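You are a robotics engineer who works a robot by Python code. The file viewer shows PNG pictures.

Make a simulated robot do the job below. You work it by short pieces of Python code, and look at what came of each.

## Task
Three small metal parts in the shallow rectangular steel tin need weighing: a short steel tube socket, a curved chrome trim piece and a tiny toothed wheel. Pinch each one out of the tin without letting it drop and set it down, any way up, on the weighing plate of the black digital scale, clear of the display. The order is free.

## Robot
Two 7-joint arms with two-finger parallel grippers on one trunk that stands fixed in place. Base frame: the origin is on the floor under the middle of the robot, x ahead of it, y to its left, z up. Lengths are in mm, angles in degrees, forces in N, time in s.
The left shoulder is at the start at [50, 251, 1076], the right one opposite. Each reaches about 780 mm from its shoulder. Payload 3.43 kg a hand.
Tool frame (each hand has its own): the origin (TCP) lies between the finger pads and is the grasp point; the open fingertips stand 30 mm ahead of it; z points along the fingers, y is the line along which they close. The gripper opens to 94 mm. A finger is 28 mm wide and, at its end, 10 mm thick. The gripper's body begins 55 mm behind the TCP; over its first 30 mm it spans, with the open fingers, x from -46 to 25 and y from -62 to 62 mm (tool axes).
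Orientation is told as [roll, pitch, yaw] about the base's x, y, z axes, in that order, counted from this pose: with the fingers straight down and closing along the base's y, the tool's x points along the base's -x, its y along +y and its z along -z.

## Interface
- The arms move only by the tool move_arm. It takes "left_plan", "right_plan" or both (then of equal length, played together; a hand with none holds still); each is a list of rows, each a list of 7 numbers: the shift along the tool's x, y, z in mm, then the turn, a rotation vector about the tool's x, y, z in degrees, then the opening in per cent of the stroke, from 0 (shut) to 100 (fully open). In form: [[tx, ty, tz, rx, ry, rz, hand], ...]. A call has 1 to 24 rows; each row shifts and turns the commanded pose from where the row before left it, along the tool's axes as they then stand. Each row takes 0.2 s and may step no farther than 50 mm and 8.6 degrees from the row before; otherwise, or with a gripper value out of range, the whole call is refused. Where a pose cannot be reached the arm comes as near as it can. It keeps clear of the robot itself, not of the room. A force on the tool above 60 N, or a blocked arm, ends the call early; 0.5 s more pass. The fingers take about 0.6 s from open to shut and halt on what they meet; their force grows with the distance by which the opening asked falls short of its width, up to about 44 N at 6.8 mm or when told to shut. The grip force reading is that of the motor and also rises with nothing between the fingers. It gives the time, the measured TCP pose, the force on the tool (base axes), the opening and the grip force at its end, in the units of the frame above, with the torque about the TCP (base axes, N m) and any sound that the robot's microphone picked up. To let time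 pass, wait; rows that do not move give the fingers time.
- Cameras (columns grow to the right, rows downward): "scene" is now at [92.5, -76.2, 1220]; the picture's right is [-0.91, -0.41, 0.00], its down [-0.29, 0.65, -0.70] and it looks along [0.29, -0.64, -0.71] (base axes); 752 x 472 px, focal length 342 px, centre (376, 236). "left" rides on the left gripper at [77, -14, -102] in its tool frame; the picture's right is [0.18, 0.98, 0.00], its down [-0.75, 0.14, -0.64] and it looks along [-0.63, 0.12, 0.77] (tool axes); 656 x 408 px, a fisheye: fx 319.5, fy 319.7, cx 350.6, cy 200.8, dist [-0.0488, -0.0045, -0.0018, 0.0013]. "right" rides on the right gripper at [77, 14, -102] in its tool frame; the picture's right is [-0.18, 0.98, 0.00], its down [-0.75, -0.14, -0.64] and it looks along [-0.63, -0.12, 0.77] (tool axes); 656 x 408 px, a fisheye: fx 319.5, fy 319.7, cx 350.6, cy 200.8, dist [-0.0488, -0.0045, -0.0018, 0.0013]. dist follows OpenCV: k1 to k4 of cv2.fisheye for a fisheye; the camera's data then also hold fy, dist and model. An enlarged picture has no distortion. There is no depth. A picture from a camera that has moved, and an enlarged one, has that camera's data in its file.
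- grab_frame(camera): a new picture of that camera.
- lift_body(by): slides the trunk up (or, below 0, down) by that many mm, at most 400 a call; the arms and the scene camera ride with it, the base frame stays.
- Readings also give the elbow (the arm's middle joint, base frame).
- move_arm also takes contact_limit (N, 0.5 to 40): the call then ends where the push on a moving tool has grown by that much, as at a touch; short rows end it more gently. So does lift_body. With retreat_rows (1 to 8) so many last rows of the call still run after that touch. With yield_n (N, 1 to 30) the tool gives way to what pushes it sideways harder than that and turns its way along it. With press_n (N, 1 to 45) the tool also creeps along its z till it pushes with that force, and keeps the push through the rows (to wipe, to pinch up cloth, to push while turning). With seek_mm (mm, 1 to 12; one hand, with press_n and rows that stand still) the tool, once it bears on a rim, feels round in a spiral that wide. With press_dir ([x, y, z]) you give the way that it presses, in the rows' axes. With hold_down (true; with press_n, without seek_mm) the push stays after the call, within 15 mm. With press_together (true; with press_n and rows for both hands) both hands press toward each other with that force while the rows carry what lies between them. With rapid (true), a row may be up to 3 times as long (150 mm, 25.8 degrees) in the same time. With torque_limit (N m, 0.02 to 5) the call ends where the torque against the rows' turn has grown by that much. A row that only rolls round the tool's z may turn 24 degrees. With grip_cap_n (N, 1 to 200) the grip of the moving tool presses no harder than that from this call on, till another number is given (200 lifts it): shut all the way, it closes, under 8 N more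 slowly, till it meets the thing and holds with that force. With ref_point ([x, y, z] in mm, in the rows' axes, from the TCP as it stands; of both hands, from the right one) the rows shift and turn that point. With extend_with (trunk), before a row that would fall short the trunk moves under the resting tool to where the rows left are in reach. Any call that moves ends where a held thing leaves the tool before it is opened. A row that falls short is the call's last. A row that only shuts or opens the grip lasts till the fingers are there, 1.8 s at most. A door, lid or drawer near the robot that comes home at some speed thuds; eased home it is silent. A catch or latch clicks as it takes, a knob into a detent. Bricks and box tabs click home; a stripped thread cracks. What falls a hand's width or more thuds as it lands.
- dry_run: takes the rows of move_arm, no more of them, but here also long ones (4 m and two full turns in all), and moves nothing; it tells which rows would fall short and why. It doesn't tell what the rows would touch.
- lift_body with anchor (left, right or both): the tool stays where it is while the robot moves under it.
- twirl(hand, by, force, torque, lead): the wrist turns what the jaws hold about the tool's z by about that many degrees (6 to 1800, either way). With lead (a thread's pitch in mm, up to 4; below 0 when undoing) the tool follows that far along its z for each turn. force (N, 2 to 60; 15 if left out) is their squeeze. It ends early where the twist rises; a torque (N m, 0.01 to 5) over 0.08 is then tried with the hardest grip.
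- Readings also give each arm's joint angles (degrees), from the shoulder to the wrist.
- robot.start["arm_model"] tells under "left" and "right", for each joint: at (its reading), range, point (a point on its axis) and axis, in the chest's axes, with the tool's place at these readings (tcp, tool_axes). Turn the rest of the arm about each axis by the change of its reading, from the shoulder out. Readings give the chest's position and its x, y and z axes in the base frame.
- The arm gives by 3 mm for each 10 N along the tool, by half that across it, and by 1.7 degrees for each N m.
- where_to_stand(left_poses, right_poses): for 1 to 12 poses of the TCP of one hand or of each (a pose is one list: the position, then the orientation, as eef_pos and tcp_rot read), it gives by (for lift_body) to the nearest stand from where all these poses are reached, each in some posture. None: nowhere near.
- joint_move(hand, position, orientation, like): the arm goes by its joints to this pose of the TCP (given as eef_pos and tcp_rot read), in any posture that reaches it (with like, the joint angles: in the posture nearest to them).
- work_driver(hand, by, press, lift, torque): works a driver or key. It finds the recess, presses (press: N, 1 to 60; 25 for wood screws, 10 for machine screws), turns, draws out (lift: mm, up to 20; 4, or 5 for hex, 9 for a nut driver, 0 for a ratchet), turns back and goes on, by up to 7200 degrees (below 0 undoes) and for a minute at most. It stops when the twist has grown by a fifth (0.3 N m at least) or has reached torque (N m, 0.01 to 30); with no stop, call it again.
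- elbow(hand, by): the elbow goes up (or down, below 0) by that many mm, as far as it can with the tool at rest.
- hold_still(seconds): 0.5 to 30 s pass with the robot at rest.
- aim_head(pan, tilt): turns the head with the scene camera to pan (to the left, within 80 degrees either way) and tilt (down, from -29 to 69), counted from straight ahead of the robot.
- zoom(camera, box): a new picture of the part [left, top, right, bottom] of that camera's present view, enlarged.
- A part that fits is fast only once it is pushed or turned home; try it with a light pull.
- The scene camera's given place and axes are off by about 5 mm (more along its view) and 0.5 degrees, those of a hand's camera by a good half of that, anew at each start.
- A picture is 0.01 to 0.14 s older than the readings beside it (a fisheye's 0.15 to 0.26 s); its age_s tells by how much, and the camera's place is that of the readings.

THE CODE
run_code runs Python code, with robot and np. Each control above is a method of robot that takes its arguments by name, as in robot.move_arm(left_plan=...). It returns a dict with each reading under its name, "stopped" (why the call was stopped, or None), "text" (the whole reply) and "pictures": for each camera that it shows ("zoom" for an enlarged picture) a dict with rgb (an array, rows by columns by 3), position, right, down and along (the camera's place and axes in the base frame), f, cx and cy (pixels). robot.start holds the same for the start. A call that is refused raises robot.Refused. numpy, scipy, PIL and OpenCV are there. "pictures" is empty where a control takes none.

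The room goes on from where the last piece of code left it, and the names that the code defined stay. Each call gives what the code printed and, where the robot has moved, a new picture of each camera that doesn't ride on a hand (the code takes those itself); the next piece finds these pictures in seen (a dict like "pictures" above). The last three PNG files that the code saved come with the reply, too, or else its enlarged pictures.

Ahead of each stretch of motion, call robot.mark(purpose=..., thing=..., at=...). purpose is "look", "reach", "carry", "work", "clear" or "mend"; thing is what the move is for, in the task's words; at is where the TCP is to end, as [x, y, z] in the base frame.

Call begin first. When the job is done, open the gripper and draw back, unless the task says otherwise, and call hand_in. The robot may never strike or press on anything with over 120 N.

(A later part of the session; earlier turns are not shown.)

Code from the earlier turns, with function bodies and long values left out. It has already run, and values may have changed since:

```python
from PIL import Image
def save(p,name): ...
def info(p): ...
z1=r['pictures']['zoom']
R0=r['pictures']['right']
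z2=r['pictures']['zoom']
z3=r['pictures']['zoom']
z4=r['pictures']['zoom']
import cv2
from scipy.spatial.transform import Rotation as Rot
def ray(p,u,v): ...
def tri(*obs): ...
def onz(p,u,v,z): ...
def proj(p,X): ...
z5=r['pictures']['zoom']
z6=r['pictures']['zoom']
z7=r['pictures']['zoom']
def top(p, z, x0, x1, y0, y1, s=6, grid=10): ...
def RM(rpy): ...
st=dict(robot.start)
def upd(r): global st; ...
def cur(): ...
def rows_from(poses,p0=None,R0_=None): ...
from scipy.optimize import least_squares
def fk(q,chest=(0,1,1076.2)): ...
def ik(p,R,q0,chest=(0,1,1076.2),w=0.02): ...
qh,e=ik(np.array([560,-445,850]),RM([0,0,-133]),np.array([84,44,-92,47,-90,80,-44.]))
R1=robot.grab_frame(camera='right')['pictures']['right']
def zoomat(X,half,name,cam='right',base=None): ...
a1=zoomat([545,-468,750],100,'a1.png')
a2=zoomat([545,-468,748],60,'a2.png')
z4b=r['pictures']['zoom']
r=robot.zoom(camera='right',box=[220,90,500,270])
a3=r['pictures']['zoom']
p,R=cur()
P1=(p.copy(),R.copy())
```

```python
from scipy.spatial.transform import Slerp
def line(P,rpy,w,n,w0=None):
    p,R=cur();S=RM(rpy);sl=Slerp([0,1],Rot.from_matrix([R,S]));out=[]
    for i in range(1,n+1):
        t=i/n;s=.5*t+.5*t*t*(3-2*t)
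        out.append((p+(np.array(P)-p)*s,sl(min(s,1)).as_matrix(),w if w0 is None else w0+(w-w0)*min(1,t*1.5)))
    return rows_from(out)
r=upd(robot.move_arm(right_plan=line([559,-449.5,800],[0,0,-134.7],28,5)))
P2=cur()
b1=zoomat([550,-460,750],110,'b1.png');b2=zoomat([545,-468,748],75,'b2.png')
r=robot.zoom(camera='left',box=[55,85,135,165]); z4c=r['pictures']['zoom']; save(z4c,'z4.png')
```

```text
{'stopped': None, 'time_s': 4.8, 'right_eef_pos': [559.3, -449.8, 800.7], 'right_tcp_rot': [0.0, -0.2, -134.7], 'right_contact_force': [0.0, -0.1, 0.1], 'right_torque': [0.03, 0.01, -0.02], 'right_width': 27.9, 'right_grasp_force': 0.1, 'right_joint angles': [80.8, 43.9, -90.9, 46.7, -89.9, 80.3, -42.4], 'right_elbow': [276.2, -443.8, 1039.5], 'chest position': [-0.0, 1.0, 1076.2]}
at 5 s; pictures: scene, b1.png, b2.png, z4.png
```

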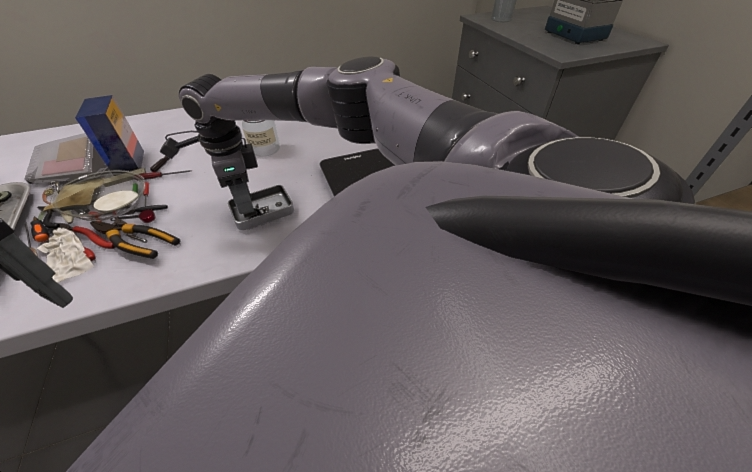

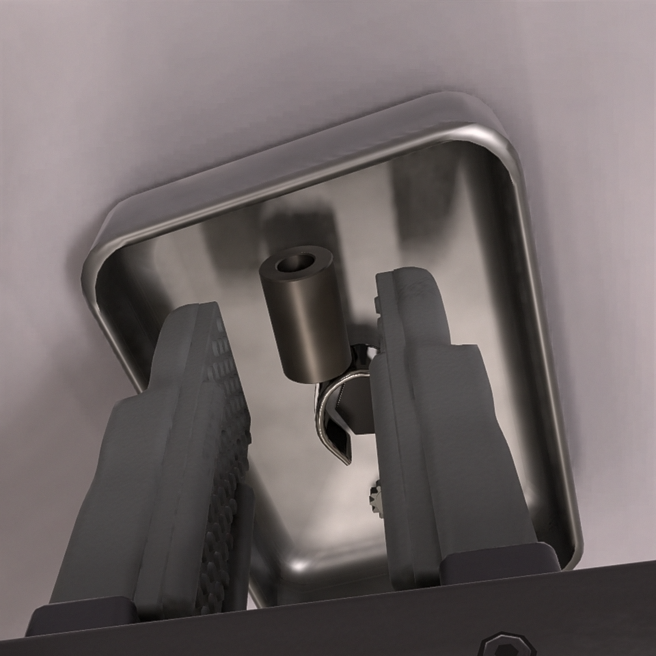

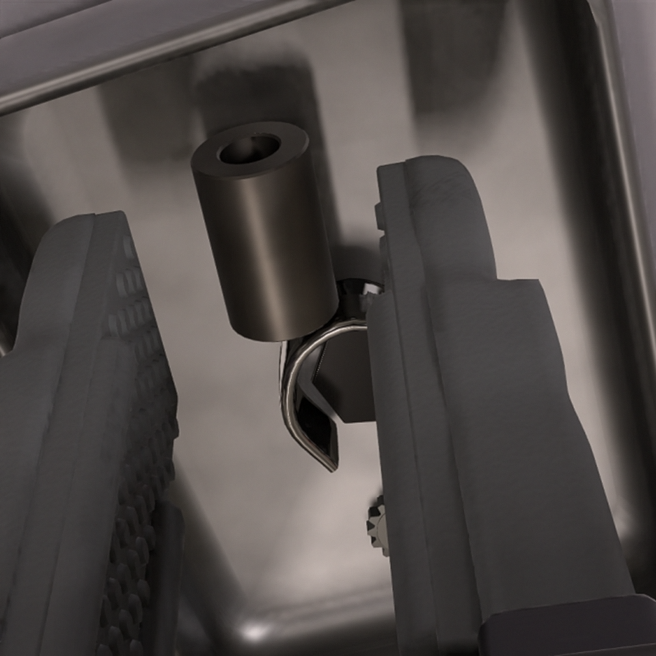

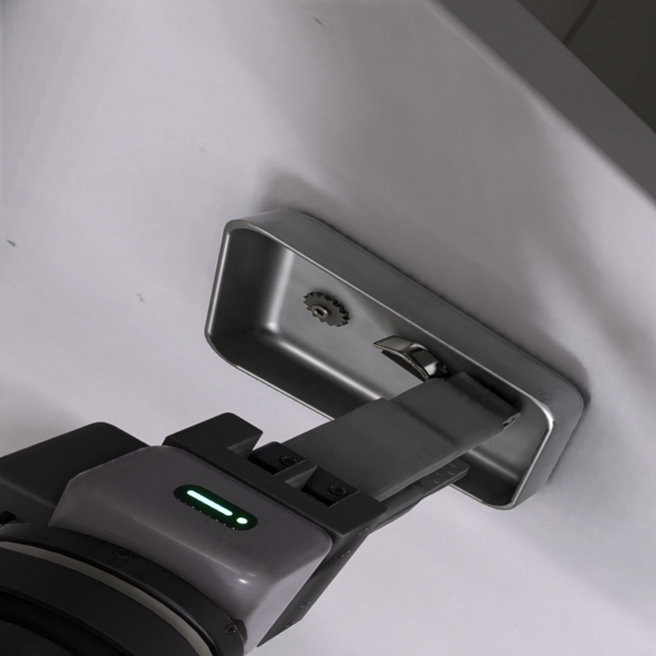

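```python
obs={'hub':[(z7,602,125),(z6,118,274),(z4,319,313),(a2,414,583)],
'tipA':[(z7,441,171),(z6,235,308),(z4,374,344),(a2,337,498),(b2,334,470)],
'tipB':[(z7,274,134),(z6,274,400),(z4,409,397),(a2,434,365)],
'tipAbot':[(z7,461,232),(z6,238,276),(a2,340,456),(b2,336,424)],
'tab':[(a2,422,454),(z6,203,319)],
'tab2':[(a2,345,457),(b2,344,422)],
'sockN':[(a2,267,153),(b2,250,150),(z4,508,422)]}
cams={id(z7):'s',id(z4):'l',id(z4b):'l',id(z4c):'l',id(z2):'s',id(z1):'s'}
fobs=[(a3,P1,94.1,1,-1,95,265),(a3,P1,94.1,-1,-1,134,354),(a3,P1,94.1,1,1,507,194),(a3,P1,94.1,-1,1,505,303),
(b2,P2,27.9,1,-1,123,211),(b2,P2,27.9,-1,-1,178,405),(b2,P2,27.9,1,1,377,167),(z4b,P1,94.1,1,1,368,560)]
def projc(p,X,d):
    B=np.array([p['right'],p['down'],p['along']]);c=B@(X-np.array(p['position']))-d[:3]
    c=Rot.from_rotvec(d[3:],degrees=True).inv().apply(c)
    return np.array([p['cx']+p['f']*c[0]/c[2],p['cy']+p['f']*c[1]/c[2]]),c[2]
def bundle():
    names=list(obs)
    x0=np.r_[np.zeros(21),np.concatenate([tri(*obs[n])[0] for n in names])]
    def f(x):
        D={'r':x[:6],'l':x[6:12],'s':x[12:18]};res=[]
        res+=list(x[:6]/[2,2,3,.3,.3,.3])+list(x[6:12]/[2,2,3,.3,.3,.3])+list(x[12:18]/[4,4,6,.5,.5,.5])+list(x[18:21]/[.7,.7,.7])
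        for i,n in enumerate(names):
            for p,u,v in obs[n]:
                uv,dep=projc(p,x[21+3*i:24+3*i],D[cams.get(id(p),'r')]);res+=list((uv-[u,v])*dep/p['f']/(.2+dep*.001))
        for p,(P,R),w,sx,sy,u,v in fobs:
            uv,dep=projc(p,P+R@np.array([sx*(14+x[18]),sy*(w/2+x[19]),30+x[20]]),D[cams.get(id(p),'r')]);res+=list((uv-[u,v])*dep/p['f']/(.2+dep*.001))
        return np.array(res)
    s=least_squares(f,x0);x=s.x;sd=np.sqrt(np.diag(np.linalg.inv(s.jac.T@s.jac)))
    print('cost',s.cost,len(s.fun));print(x[:21].round(2))
    for i,n in enumerate(names):print(n,x[21+3*i:24+3*i].round(1),sd[21+3*i:24+3*i].round(1))
    return {'r':x[:6],'l':x[6:12],'s':x[12:18]}
D=bundle()
def fix(p,c='r'):
    d=D[c];B=np.array([p['right'],p['down'],p['along']]);q=dict(p)
    q['position']=np.array(p['position'])+B.T@d[:3];B2=Rot.from_rotvec(d[3:],degrees=True).as_matrix().T@B
    q['right'],q['down'],q['along']=B2;return q
```

```text
cost 22.66607080919125 85
[ 2.69  1.89 -6.78  0.37 -0.8  -0.46 -1.62  0.71 -1.52 -0.44 -0.31  0.08
 -2.29  0.01 -1.46  0.02 -0.5   0.01  0.12  0.83  0.55]
hub [ 523.  -502.9  748.6] [0.4 0.5 1.1]
tipA [ 531.3 -480.4  754.3] [0.4 0.4 1.1]
tipB [ 556.5 -477.7  755. ] [0.4 0.5 1.1]
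tipAbot [ 532.1 -480.6  743.1] [0.5 0.4 1.2]
tab [ 540.7 -489.7  745.3] [0.5 0.5 1.4]
tab2 [ 529.9 -483.8  737.5] [2.4 2.  4.6]
sockN [ 565.1 -442.3  749.5] [0.4 0.4 1.2]
at 5 s; pictures: none, as the robot has not moved
```

```python
def foot(im,P,yaw,w,x0,y1,s,col=(255,0,0)):
    R=RM([0,0,yaw])
    for sg in(1,-1):
        c=[np.array([*P[:2],0])+R@np.array([a,sg*b,0]) for a,b in[(14,w/2),(-14,w/2),(-14,w/2+10),(14,w/2+10)]]
        cv2.polylines(im,[np.array([[(q[0]-x0)*s,(y1-q[1])*s] for q in c],np.int32)],True,col,1)
    return im
im=top(fix(a1),749.5,500,600,-520,-410,s=8);Image.fromarray(foot(im,[559.3,-448.5],-134.7,28,500,-410,8)).save('t1.png')
im=top(fix(b1),749.5,500,600,-520,-410,s=8);Image.fromarray(foot(im,[559.3,-448.5],-134.7,28,500,-410,8)).save('t2.png')
im=top(fix(z3),749.5,500,600,-520,-410,s=8);Image.fromarray(foot(im,[559.3,-448.5],-134.7,28,500,-410,8)).save('t3.png')
```

```text
at 5 s; pictures: t1.png, t2.png, t3.png
```

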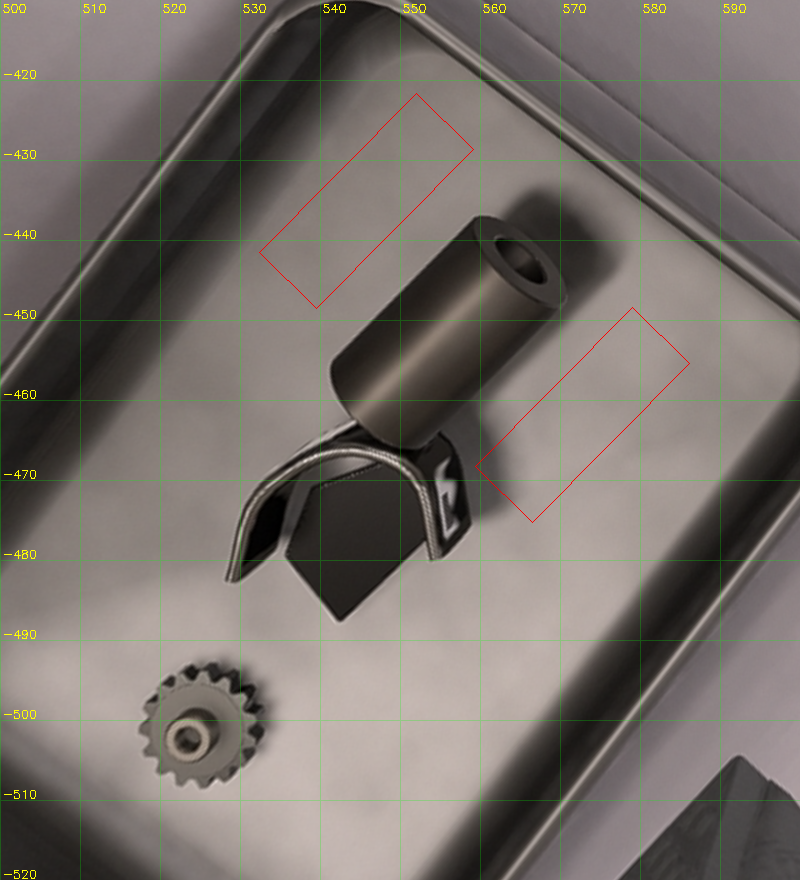

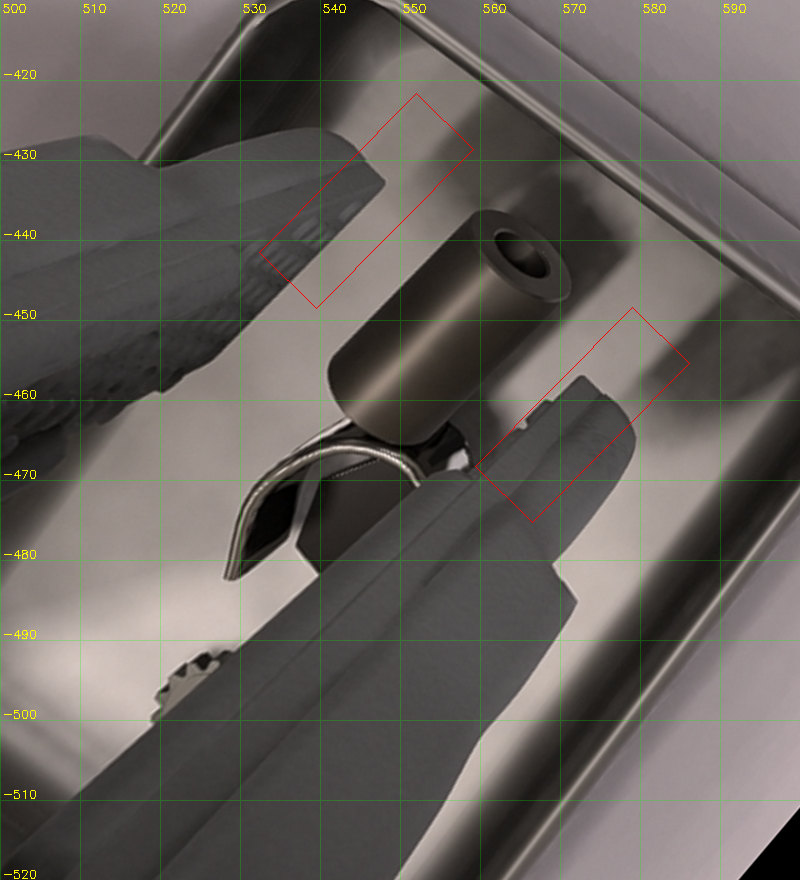

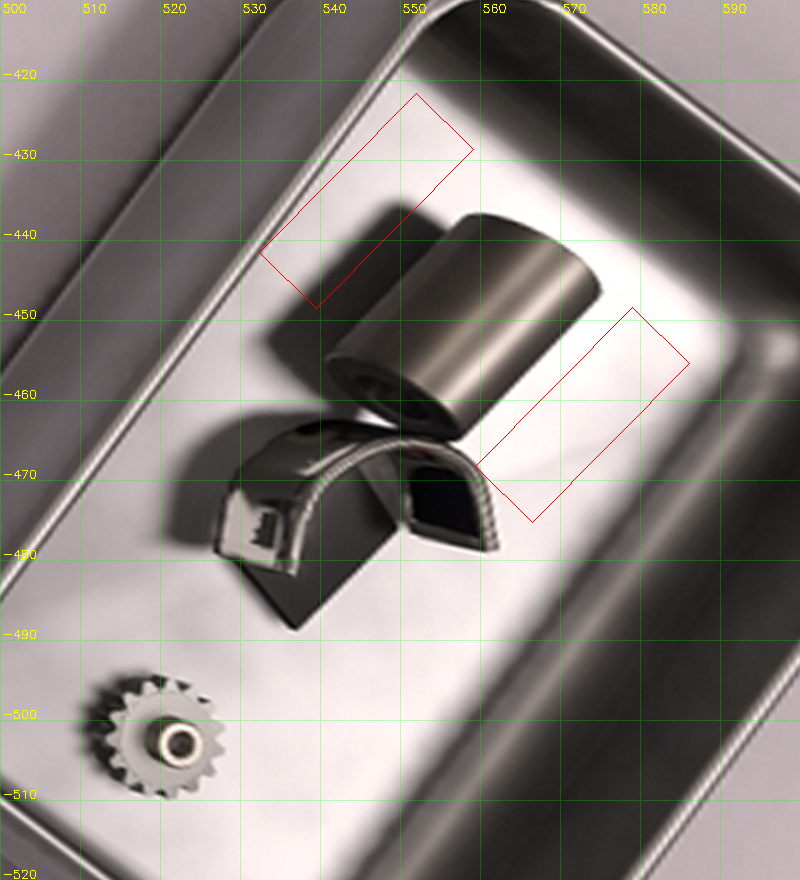

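```python
robot.mark(purpose='reach',thing='short steel tube socket',at=[560,-447.4,775])
r=upd(robot.move_arm(right_plan=line([560,-447.4,775.5],[0,0,-134.7],28,5),contact_limit=4))
c1=zoomat([553,-455,750],110,'c1.png')
```

```text
{'stopped': None, 'time_s': 6.3, 'right_eef_pos': [559.4, -445.6, 774.8], 'right_tcp_rot': [0.2, 0.3, -134.7], 'right_contact_force': [0.2, -0.5, -0.8], 'right_torque': [-0.03, -0.02, 0.01], 'right_width': 27.9, 'right_grasp_force': 0.1, 'right_joint angles': [77.9, 42.9, -90.8, 45.3, -89.9, 77.1, -42.8], 'right_elbow': [278.1, -436.2, 1027.3], 'chest position': [-0.1, 0.9, 1076.2]}
at 6 s; pictures: scene, c1.png
```

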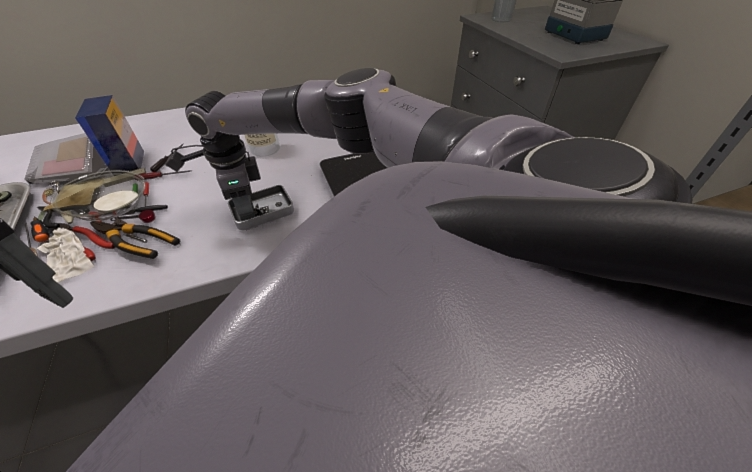

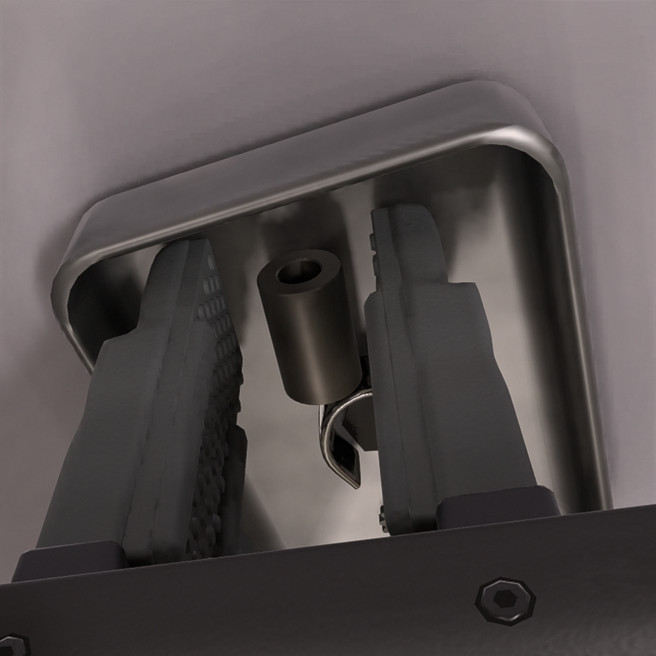

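```python
r=upd(robot.move_arm(right_plan=[[0,1.2,0,0,0,0,0],[0,0,0,0,0,0,0],[0,0,0,0,0,0,0],[0,0,0,0,0,0,0]],grip_cap_n=12))
c2=zoomat([553,-455,750],110,'c2.png')
# scale height from the first pictures
for a,b in[((360,566),(508,108)),((285,536),(567,96))]:
    print(tri((fix(z5),*a),(fix(z1,'s'),*b)))
```

```text
{'stopped': None, 'time_s': 7.6, 'right_eef_pos': [560.5, -445.9, 776.1], 'right_tcp_rot': [0.2, 0.3, -134.7], 'right_contact_force': [0.8, 0.7, 0.0], 'right_mean force': [0.36, -0.01, -0.14], 'right_torque': [-0.02, 0.02, 0.02], 'right_width': 16.1, 'right_grasp_force': 0.0, 'right_joint angles': [78.0, 42.7, -90.7, 44.9, -89.8, 77.2, -43.1], 'right_elbow': [276.2, -439.6, 1027.3], 'chest position': [-0.0, 1.0, 1076.2]}
(array([ 466.5, -703.1,  755.5]), [0.1, 0.1])
(array([ 441. , -737.2,  751.7]), [0.6, 0.6])
at 8 s; pictures: scene, c2.png
```

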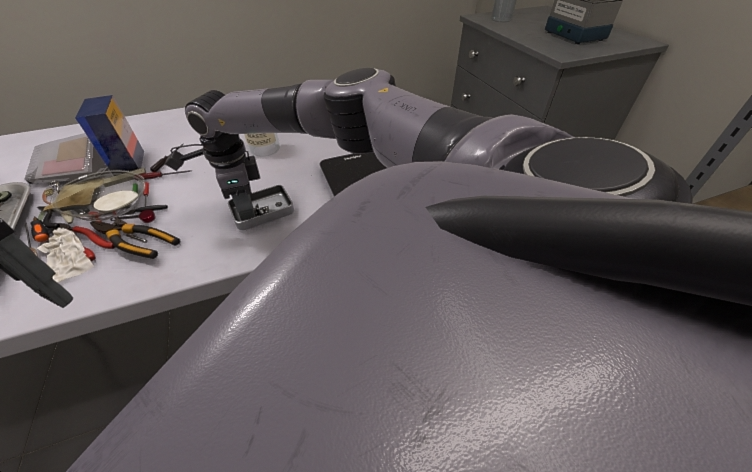

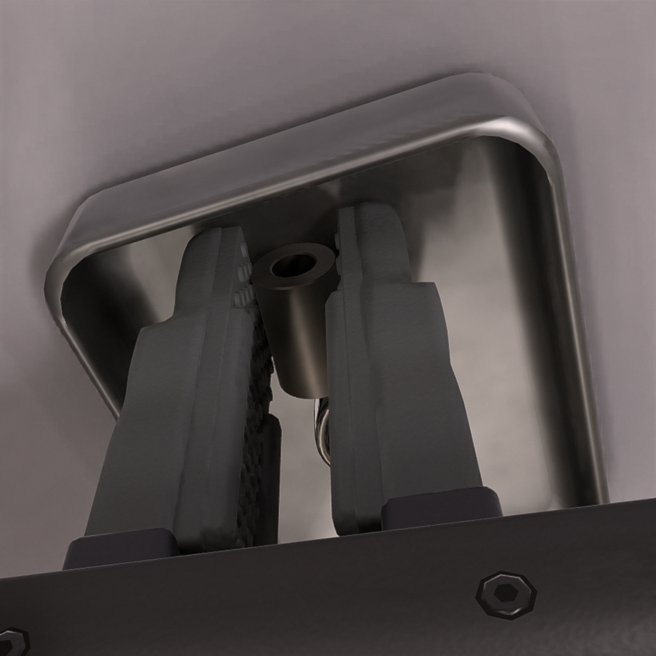

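```python
r=upd(robot.hold_still(seconds=0.5))
Image.fromarray(top(fix(R0),756,230,600,-820,-480,s=2.2,grid=50)).save('t2.png')
c2=zoomat([553,-455,750],70,'c2.png')
```

```text
{'stopped': None, 'time_s': 8.2, 'right_eef_pos': [560.6, -445.7, 776.1], 'right_tcp_rot': [0.2, 0.3, -134.7], 'right_contact_force': [1.0, 0.3, 0.3], 'right_mean force': [0.1, 0.2, -0.06], 'right_torque': [-0.07, -0.01, 0.0], 'right_width': 13.8, 'right_grasp_force': 12.0, 'right_joint angles': [78.0, 42.7, -90.7, 44.9, -89.9, 77.2, -43.0], 'right_elbow': [276.2, -439.6, 1027.3], 'chest position': [-0.0, 1.0, 1076.2]}
at 8 s; pictures: scene, t2.png, c2.png
```

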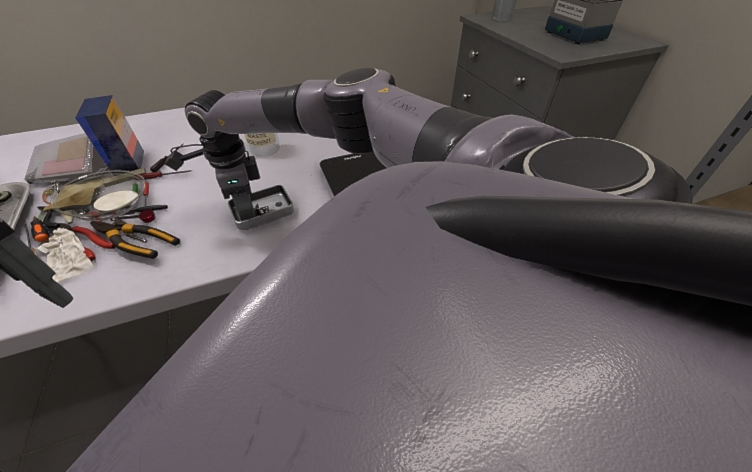

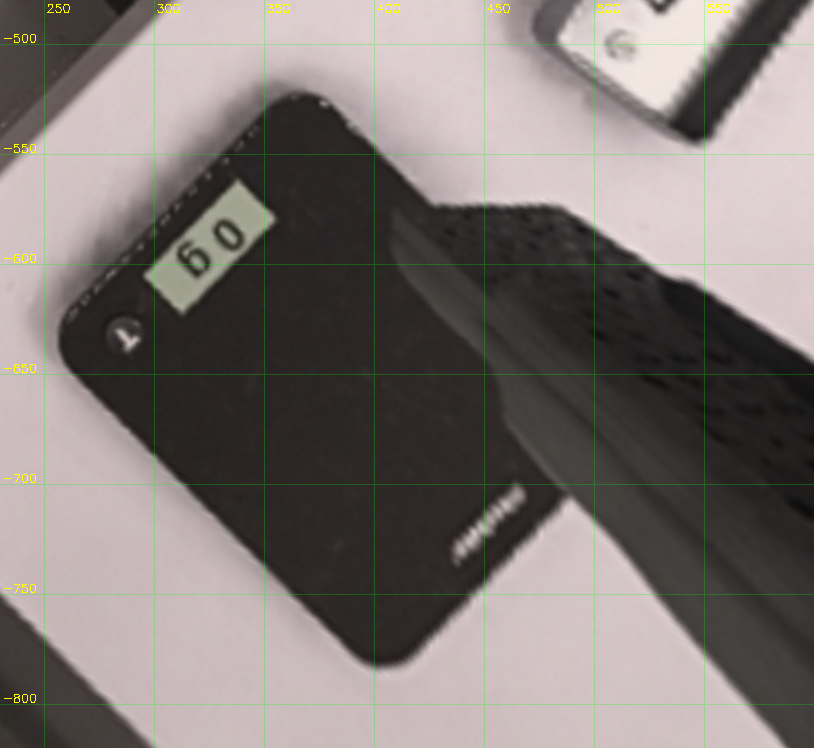

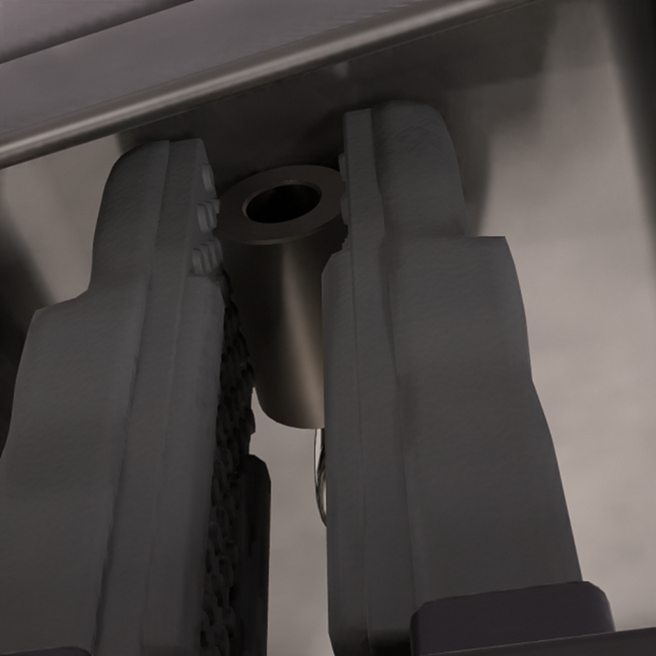

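```python
def ss(t): t=np.clip(t,0,1);return t*t*(3-2*t)
def arc(P,rpy,ztop,n,w,w1=None,nup=5,lag=2,ndown=4,lead=0):
    p,R=cur();P=np.array(P,float);sl=Slerp([0,1],Rot.from_matrix([R,RM(rpy)]));out=[]
    for i in range(1,n+1):
        s=float(ss((i-lag)/(n-lag-lead)));q=p+(P-p)*s
        q[2]=p[2]+(ztop-p[2])*ss(i/nup)+(P[2]-ztop)*ss((i-(n-ndown))/ndown)
        out.append((q,sl(s).as_matrix(),w if w1 is None or i<=lag+1 else w1))
    return rows_from(out)
robot.mark(purpose='carry',thing='short steel tube socket',at=[379,-686,791])
rows=arc([379,-686,818],[0,0,-134.7],835,17,0,nup=5,lag=3)
r=upd(robot.move_arm(right_plan=rows))
P3=cur()
R3=robot.grab_frame(camera='right')['pictures']['right'];save(R3,'r3.png')
r=robot.zoom(camera='right',box=[130,60,560,330]); d1=r['pictures']['zoom']; save(d1,'d1.png')
r=robot.zoom(camera='left',box=[20,10,110,120]); d2=r['pictures']['zoom']; save(d2,'d2.png')
```

```text
{'stopped': None, 'time_s': 12.0, 'right_eef_pos': [377.1, -687.3, 818.5], 'right_tcp_rot': [-0.4, 0.2, -134.7], 'right_contact_force': [0.2, -0.2, 0.2], 'right_torque': [0.0, 0.0, 0.01], 'right_width': 13.8, 'right_grasp_force': 12.2, 'right_joint angles': [76.7, 75.9, -87.5, 47.9, -85.1, 80.5, -73.9], 'right_elbow': [138.7, -537.8, 1054.8], 'chest position': [-0.0, 1.0, 1076.2]}
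at 12 s; pictures: scene, r3.png, d1.png, d2.png
```

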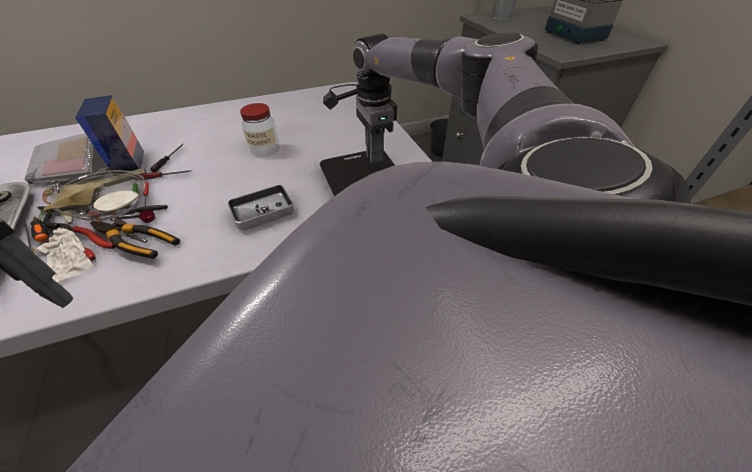

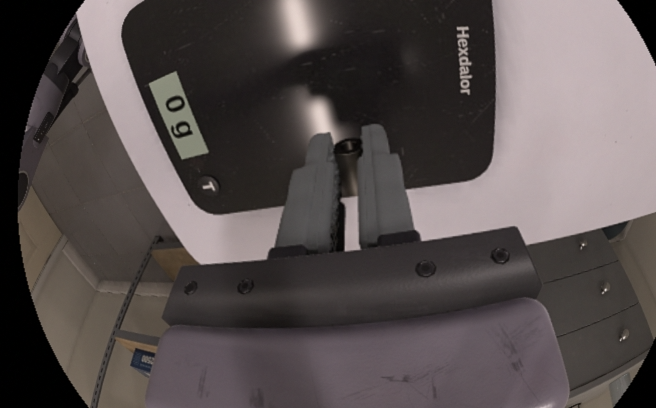

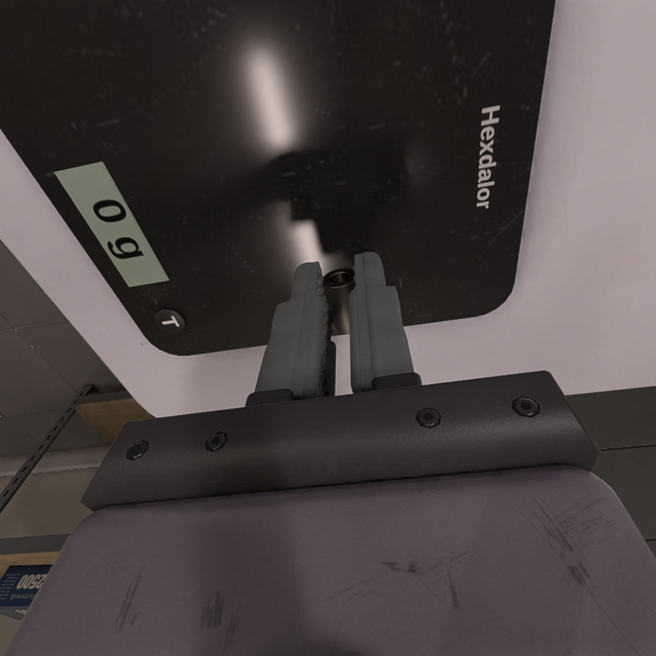

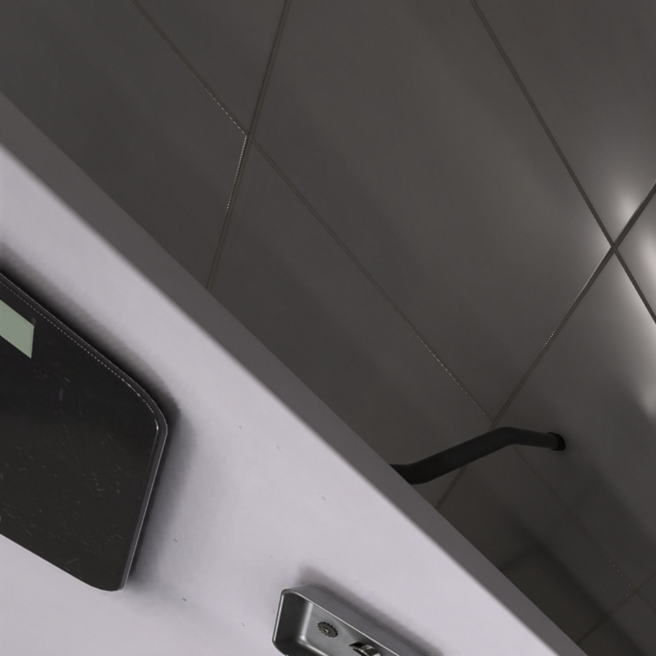

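```python
obs.update({'disp1':[(d1,54,171),(z5,501,304),(d2,34,323)],'disp2':[(d1,103,162),(z5,482,348),(d2,32,358)],'disp3':[(d1,169,280),(z5,350,275)],'disp4':[(d1,128,287),(z5,365,228)],'H':[(d1,491,107),(z5,360,566),(z1,508,108)],'r':[(d1,483,209),(z5,285,536),(z1,567,96)]})
D=bundle()
Image.fromarray(top(fix(R3),757,230,600,-820,-480,s=2.2,grid=50)).save('t2.png')
r=robot.zoom(camera='scene',box=[240,196,288,224]); z8=r['pictures']['zoom']; save(z8,'z8.png')
r=robot.zoom(camera='left',box=[75,105,115,145]); z9=r['pictures']['zoom']; save(z9,'z9.png')
```

```text
cost 143.039492588045 117
[ 0.57 -0.35 -8.64 -0.5  -0.23 -1.02 -5.1   0.49  3.49 -0.35 -0.48 -0.35
 -2.91  0.31 -5.04  0.58 -0.6  -0.8   0.53  1.17  0.28]
hub [ 525.3 -500.6  754.5] [0.4 0.4 1. ]
tipA [ 533.5 -478.3  759.6] [0.4 0.3 0.9]
tipB [ 558.1 -475.1  761.1] [0.4 0.4 1. ]
tipAbot [ 534.5 -478.4  749.2] [0.4 0.4 1. ]
tab [ 542.9 -487.1  752.5] [0.5 0.5 1.2]
tab2 [ 527.6 -485.7  735. ] [2.4 2.1 4.5]
sockN [ 566.  -440.8  754. ] [0.4 0.4 1.1]
disp1 [ 339.5 -561.   766.1] [0.3 0.4 0.9]
disp2 [ 357.5 -577.8  766.8] [0.4 0.4 0.9]
disp3 [ 316.7 -618.7  765.8] [0.5 0.4 1. ]
disp4 [ 299.4 -602.2  765.8] [0.5 0.4 1. ]
H [ 463.4 -691.   773.3] [0.4 0.6 1.5]
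r [ 437.2 -717.8  774.2] [0.4 0.7 1.4]
at 12 s; pictures: t2.png, z8.png, z9.png
```

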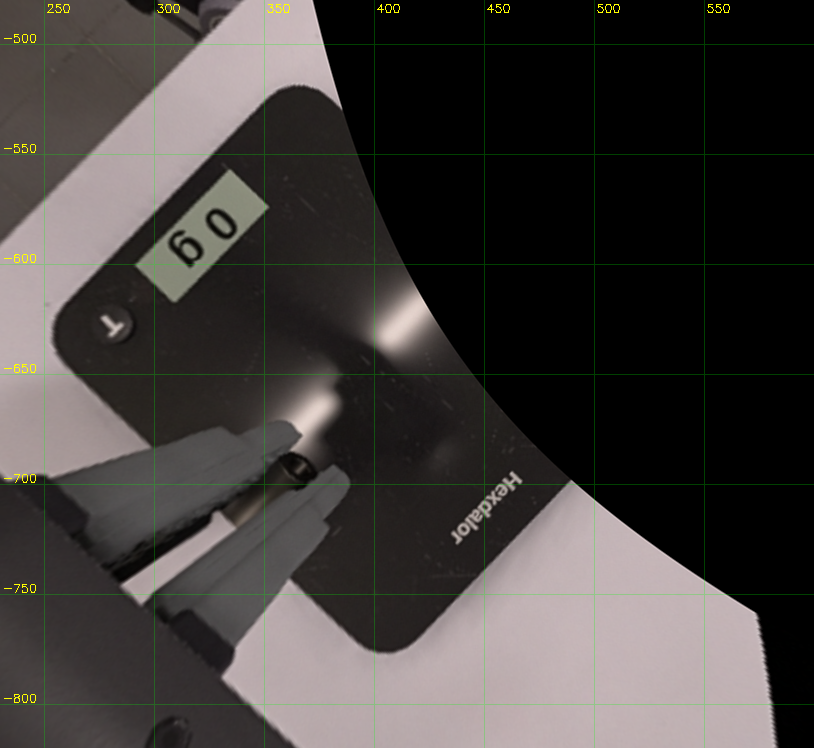

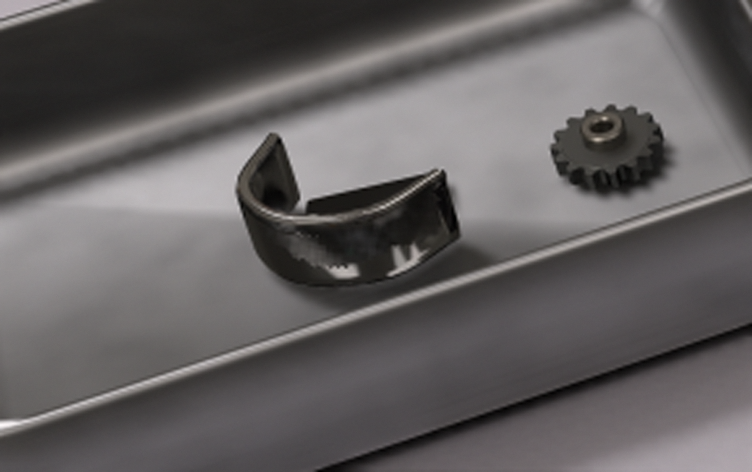

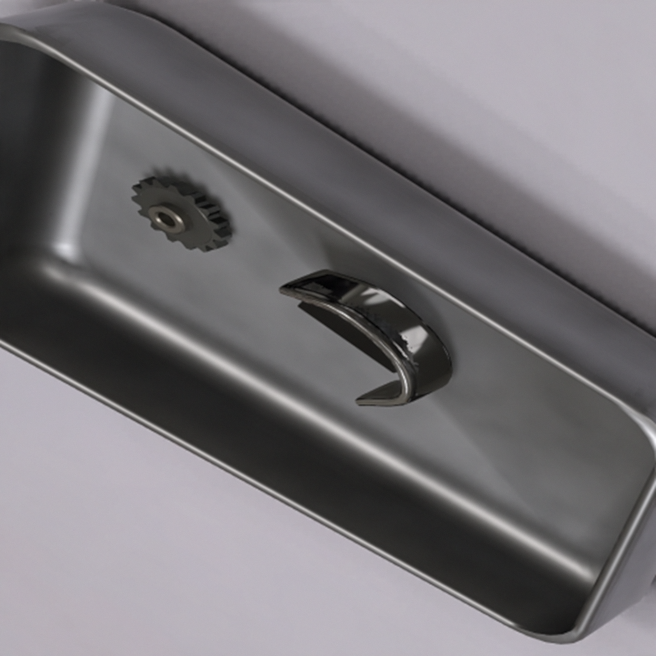

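```python
cams.update({id(d2):'l',id(z8):'s',id(z9):'l'})
D=bundle()
```

```text
cost 31.89483498605275 117
[ 2.35  1.62 -5.96  0.28 -0.72 -0.22 -2.71  0.51 -0.06 -0.31 -0.34 -0.06
 -2.42 -0.08 -1.52  0.08 -0.5  -0.09  0.06  0.63  0.41]
hub [ 523.2 -502.6  749.4] [0.4 0.4 1. ]
tipA [ 531.5 -480.2  755. ] [0.4 0.4 1. ]
tipB [ 556.6 -477.6  755.8] [0.4 0.4 1. ]
tipAbot [ 532.2 -480.5  743.8] [0.4 0.4 1.1]
tab [ 540.7 -489.6  746.1] [0.5 0.5 1.3]
tab2 [ 529.2 -484.4  736.7] [2.4 2.  4.5]
sockN [ 565.1 -442.5  749.9] [0.4 0.4 1.1]
disp1 [ 337.5 -558.8  757.6] [0.4 0.4 1. ]
disp2 [ 355.3 -576.2  757.7] [0.4 0.4 1. ]
disp3 [ 313.  -618.6  758.7] [0.5 0.4 1.1]
disp4 [ 295.8 -601.5  759.1] [0.5 0.4 1.1]
H [ 463.8 -698.3  759.6] [0.4 0.8 1.8]
r [ 435.3 -725.7  761.4] [0.4 0.9 1.7]
at 12 s; pictures: none, as the robot has not moved
```

```python
def down(P,rpy,w,zslow,zend,nfast,step=1.2):
    rows=line([P[0],P[1],zslow],rpy,w,nfast)
    return rows+[[0,0,step,0,0,0,w/94*100]]*int(np.ceil((zslow-zend)/step))
r=upd(robot.move_arm(right_plan=down([379,-685],[0,0,-134.7],0,797,787,5),contact_limit=2));print(r['text'])
R4=robot.grab_frame(camera='right')['pictures']['right'];save(R4,'r3.png')
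p,R=cur();e1=zoomat(p+R@np.array([0,0,25]),70,'e1.png')
```

```text
{'stopped': "stopped in row 13 (right hand): the force on the tool changed by as much as was asked; the commanded pose now lies on the row's line, as far along as the tool got", 'time_s': 15.0, 'right_eef_pos': [381.6, -687.9, 788.6], 'right_tcp_rot': [0.1, -0.2, -134.6], 'right_contact_force': [1.0, 0.5, 0.2], 'right_torque': [0.02, 0.0, 0.0], 'right_width': 13.8, 'right_grasp_force': 12.0, 'right_joint angles': [72.5, 73.9, -88.0, 45.4, -83.0, 76.1, -74.7], 'right_elbow': [147.6, -530.0, 1044.3], 'chest position': [-0.0, 1.0, 1076.2]}
time_s: 15.0
left_eef_pos: [400.1, -59.2, 1018.9]
left_tcp_rot: [0.0, 0.0, 0.1]
left_contact_force: [-0.5, -0.3, 0.0]
left_torque: [0.03, -0.03, -0.02]
left_width: 94.2
left_grasp_force: 0.1
left_joint angles: [113.0, -2.3, -92.9, 76.3, -66.7, 91.8, -101.6]
left_elbow: [320.5, 220.6, 1192.5]
right_eef_pos: [381.6, -687.9, 788.6]
right_tcp_rot: [0.1, -0.2, -134.6]
right_contact_force: [1.0, 0.5, 0.2]
right_torque: [0.02, 0.0, 0.0]
right_width: 13.8
right_grasp_force: 12.0
right_joint angles: [72.5, 73.9, -88.0, 45.4, -83.0, 76.1, -74.7]
right_elbow: [147.6, -530.0, 1044.3]
right joints allow a turn about the tool's z of: [240.0, -90.0]
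trunk travel left (down, up): [-291.0, 140.0]
chest position: [-0.0, 1.0, 1076.2]
chest axes: [[1.0, 0.0, 0.0], [0.0, 1.0, 0.0], [0.0, 0.0, 1.0]]
head pan, tilt: [-65.9, 45.4]
stopped in row 13 (right hand): the force on the tool changed by as much as was asked; the commanded pose now lies on the row's line, as far along as the tool got
at 15 s; pictures: scene, r3.png, e1.png
```

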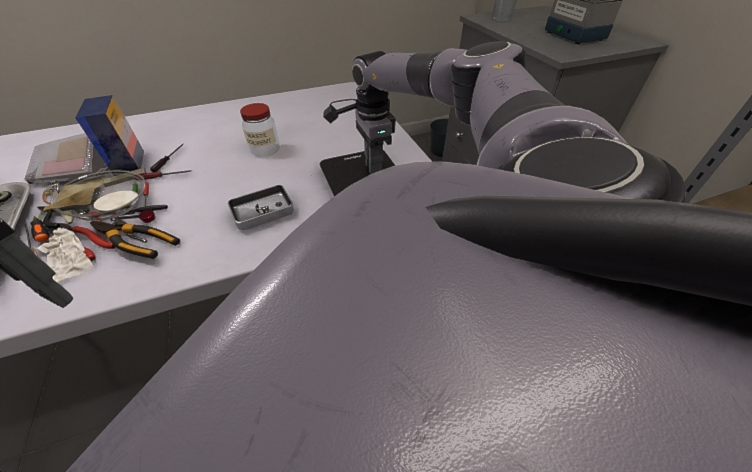

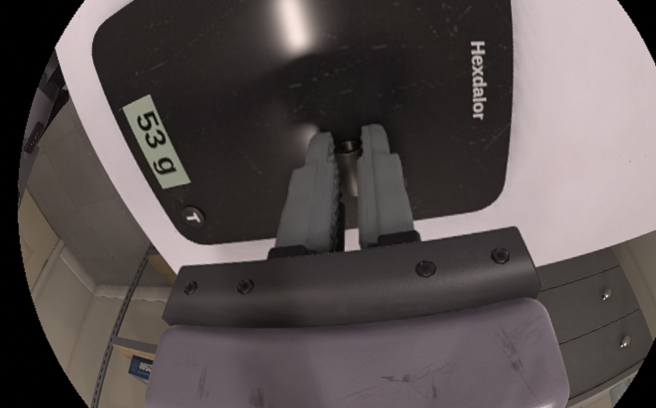

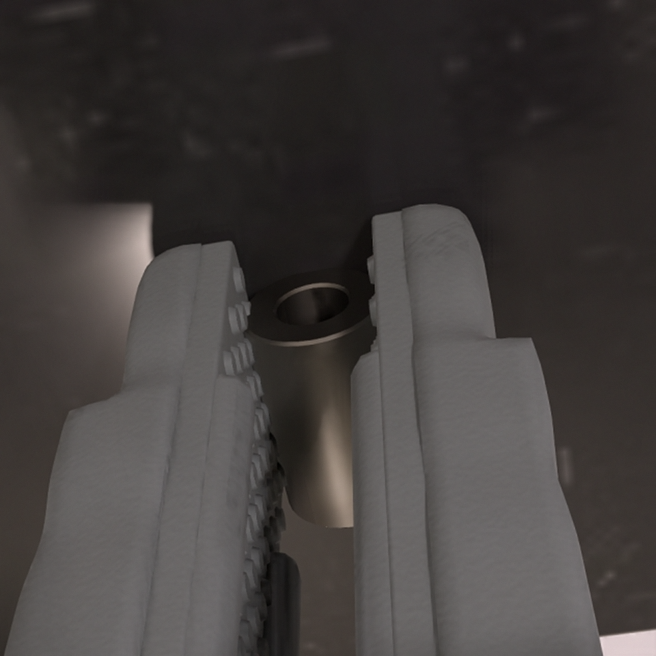

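```python
robot.mark(purpose='clear',thing='short steel tube socket',at=[381.6,-687.9,830])
r=upd(robot.move_arm(right_plan=[[0,0,0,0,0,0,19],[0,0,0,0,0,0,29]]))
R4=robot.grab_frame(camera='right')['pictures']['right'];save(R4,'r3.png')
p,R=cur();e2=zoomat(p+R@np.array([0,0,25]),70,'e1.png')
im=top(fix(a1),745,480,590,-545,-435,s=7.5);foot(im,[525.2,-500.2],-128.5,27,480,-435,7.5);foot(im,[543.7,-475],-84,36,480,-435,7.5,(0,0,255));Image.fromarray(im).save('t1.png')
```

```text
{'stopped': None, 'time_s': 15.8, 'right_eef_pos': [382.3, -686.3, 789.1], 'right_tcp_rot': [0.1, -0.2, -134.5], 'right_contact_force': [-0.7, -0.5, 0.2], 'right_mean force': [0.07, 0.32, 0.4], 'right_torque': [-0.03, 0.01, -0.02], 'right_width': 27.9, 'right_grasp_force': 0.1, 'right_joint angles': [72.5, 74.1, -88.0, 46.0, -83.1, 76.0, -74.4], 'right_elbow': [146.5, -531.3, 1049.4], 'chest position': [-0.0, 1.0, 1076.2]}
at 16 s; pictures: scene, r3.png, e1.png, t1.png
```

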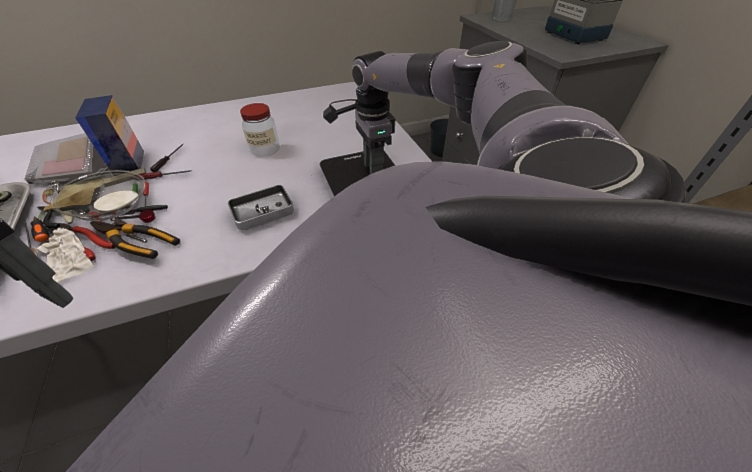

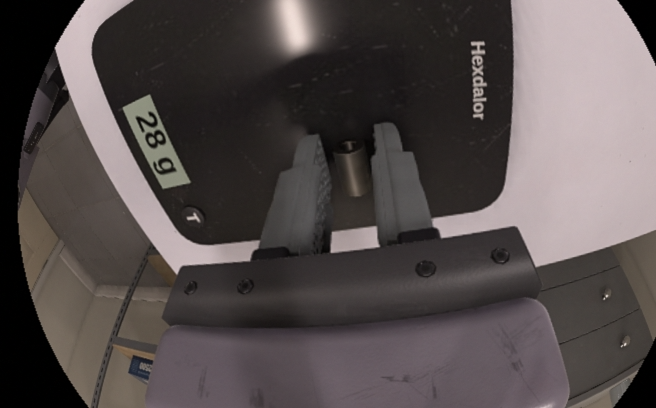

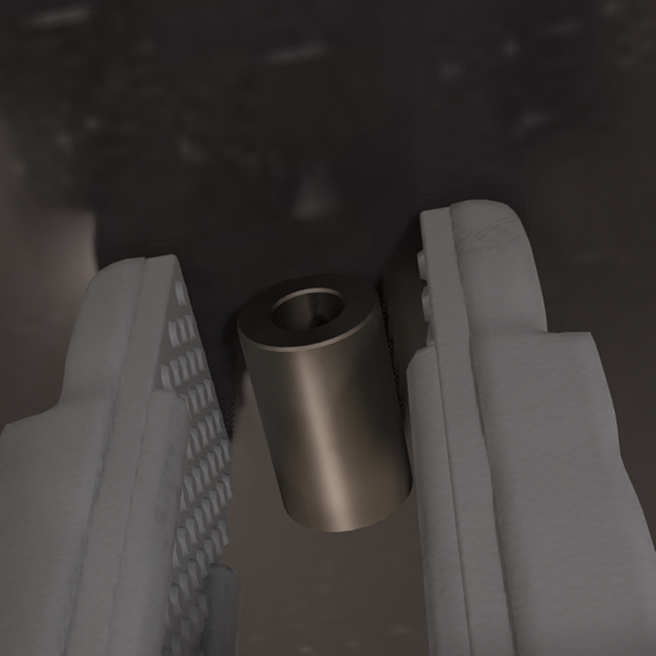

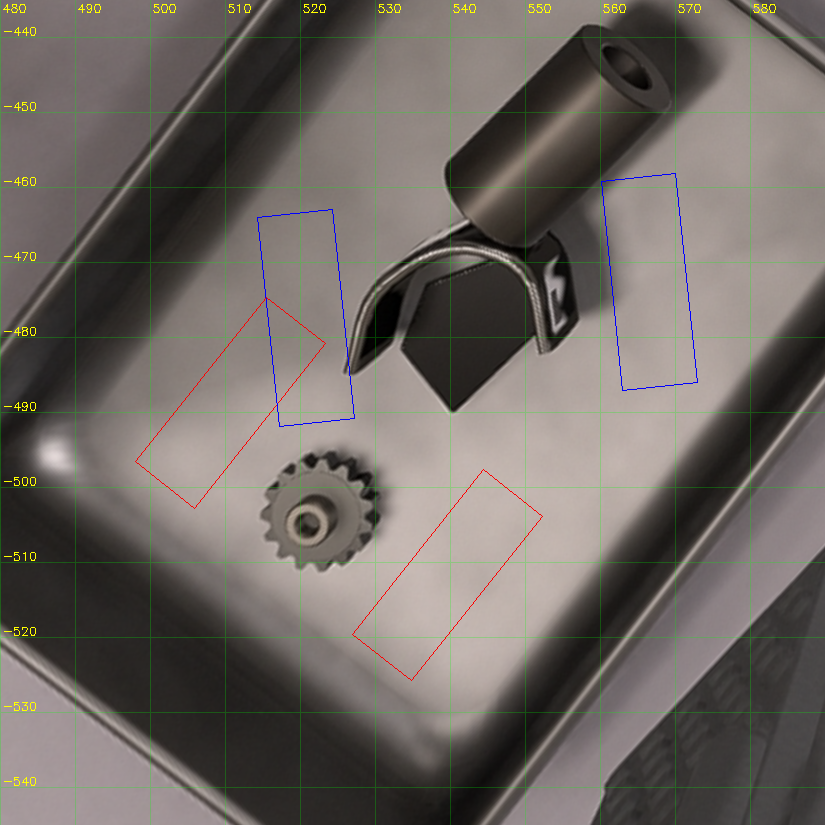

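```python
robot.mark(purpose='reach',thing='tiny toothed wheel',at=[525.4,-499.9,773.5])
r=upd(robot.move_arm(right_plan=arc([525.4,-499.9,802],[0,0,-128.5],835,17,27.3,nup=5,lag=3,ndown=5,lead=1)))
P5=cur()
g1=zoomat([525,-500,747],110,'g1.png');g2=zoomat([525,-500,747],60,'g2.png')
p,R=cur()
im=top(fix(g1),746,480,590,-545,-435,s=7.5);foot(im,p,st['right_tcp_rot'][2],28,480,-435,7.5);Image.fromarray(im).save('t1.png')
```

```text
{'stopped': None, 'time_s': 19.6, 'right_eef_pos': [524.8, -498.7, 803.1], 'right_tcp_rot': [0.3, 0.1, -128.3], 'right_contact_force': [-0.5, 0.0, 0.1], 'right_torque': [0.0, -0.02, 0.03], 'right_width': 27.9, 'right_grasp_force': 0.1, 'right_joint angles': [77.6, 53.5, -85.1, 53.6, -93.1, 81.3, -51.5], 'right_elbow': [240.1, -478.9, 1038.1], 'chest position': [-0.0, 1.0, 1076.2]}
at 20 s; pictures: scene, g1.png, g2.png, t1.png
```

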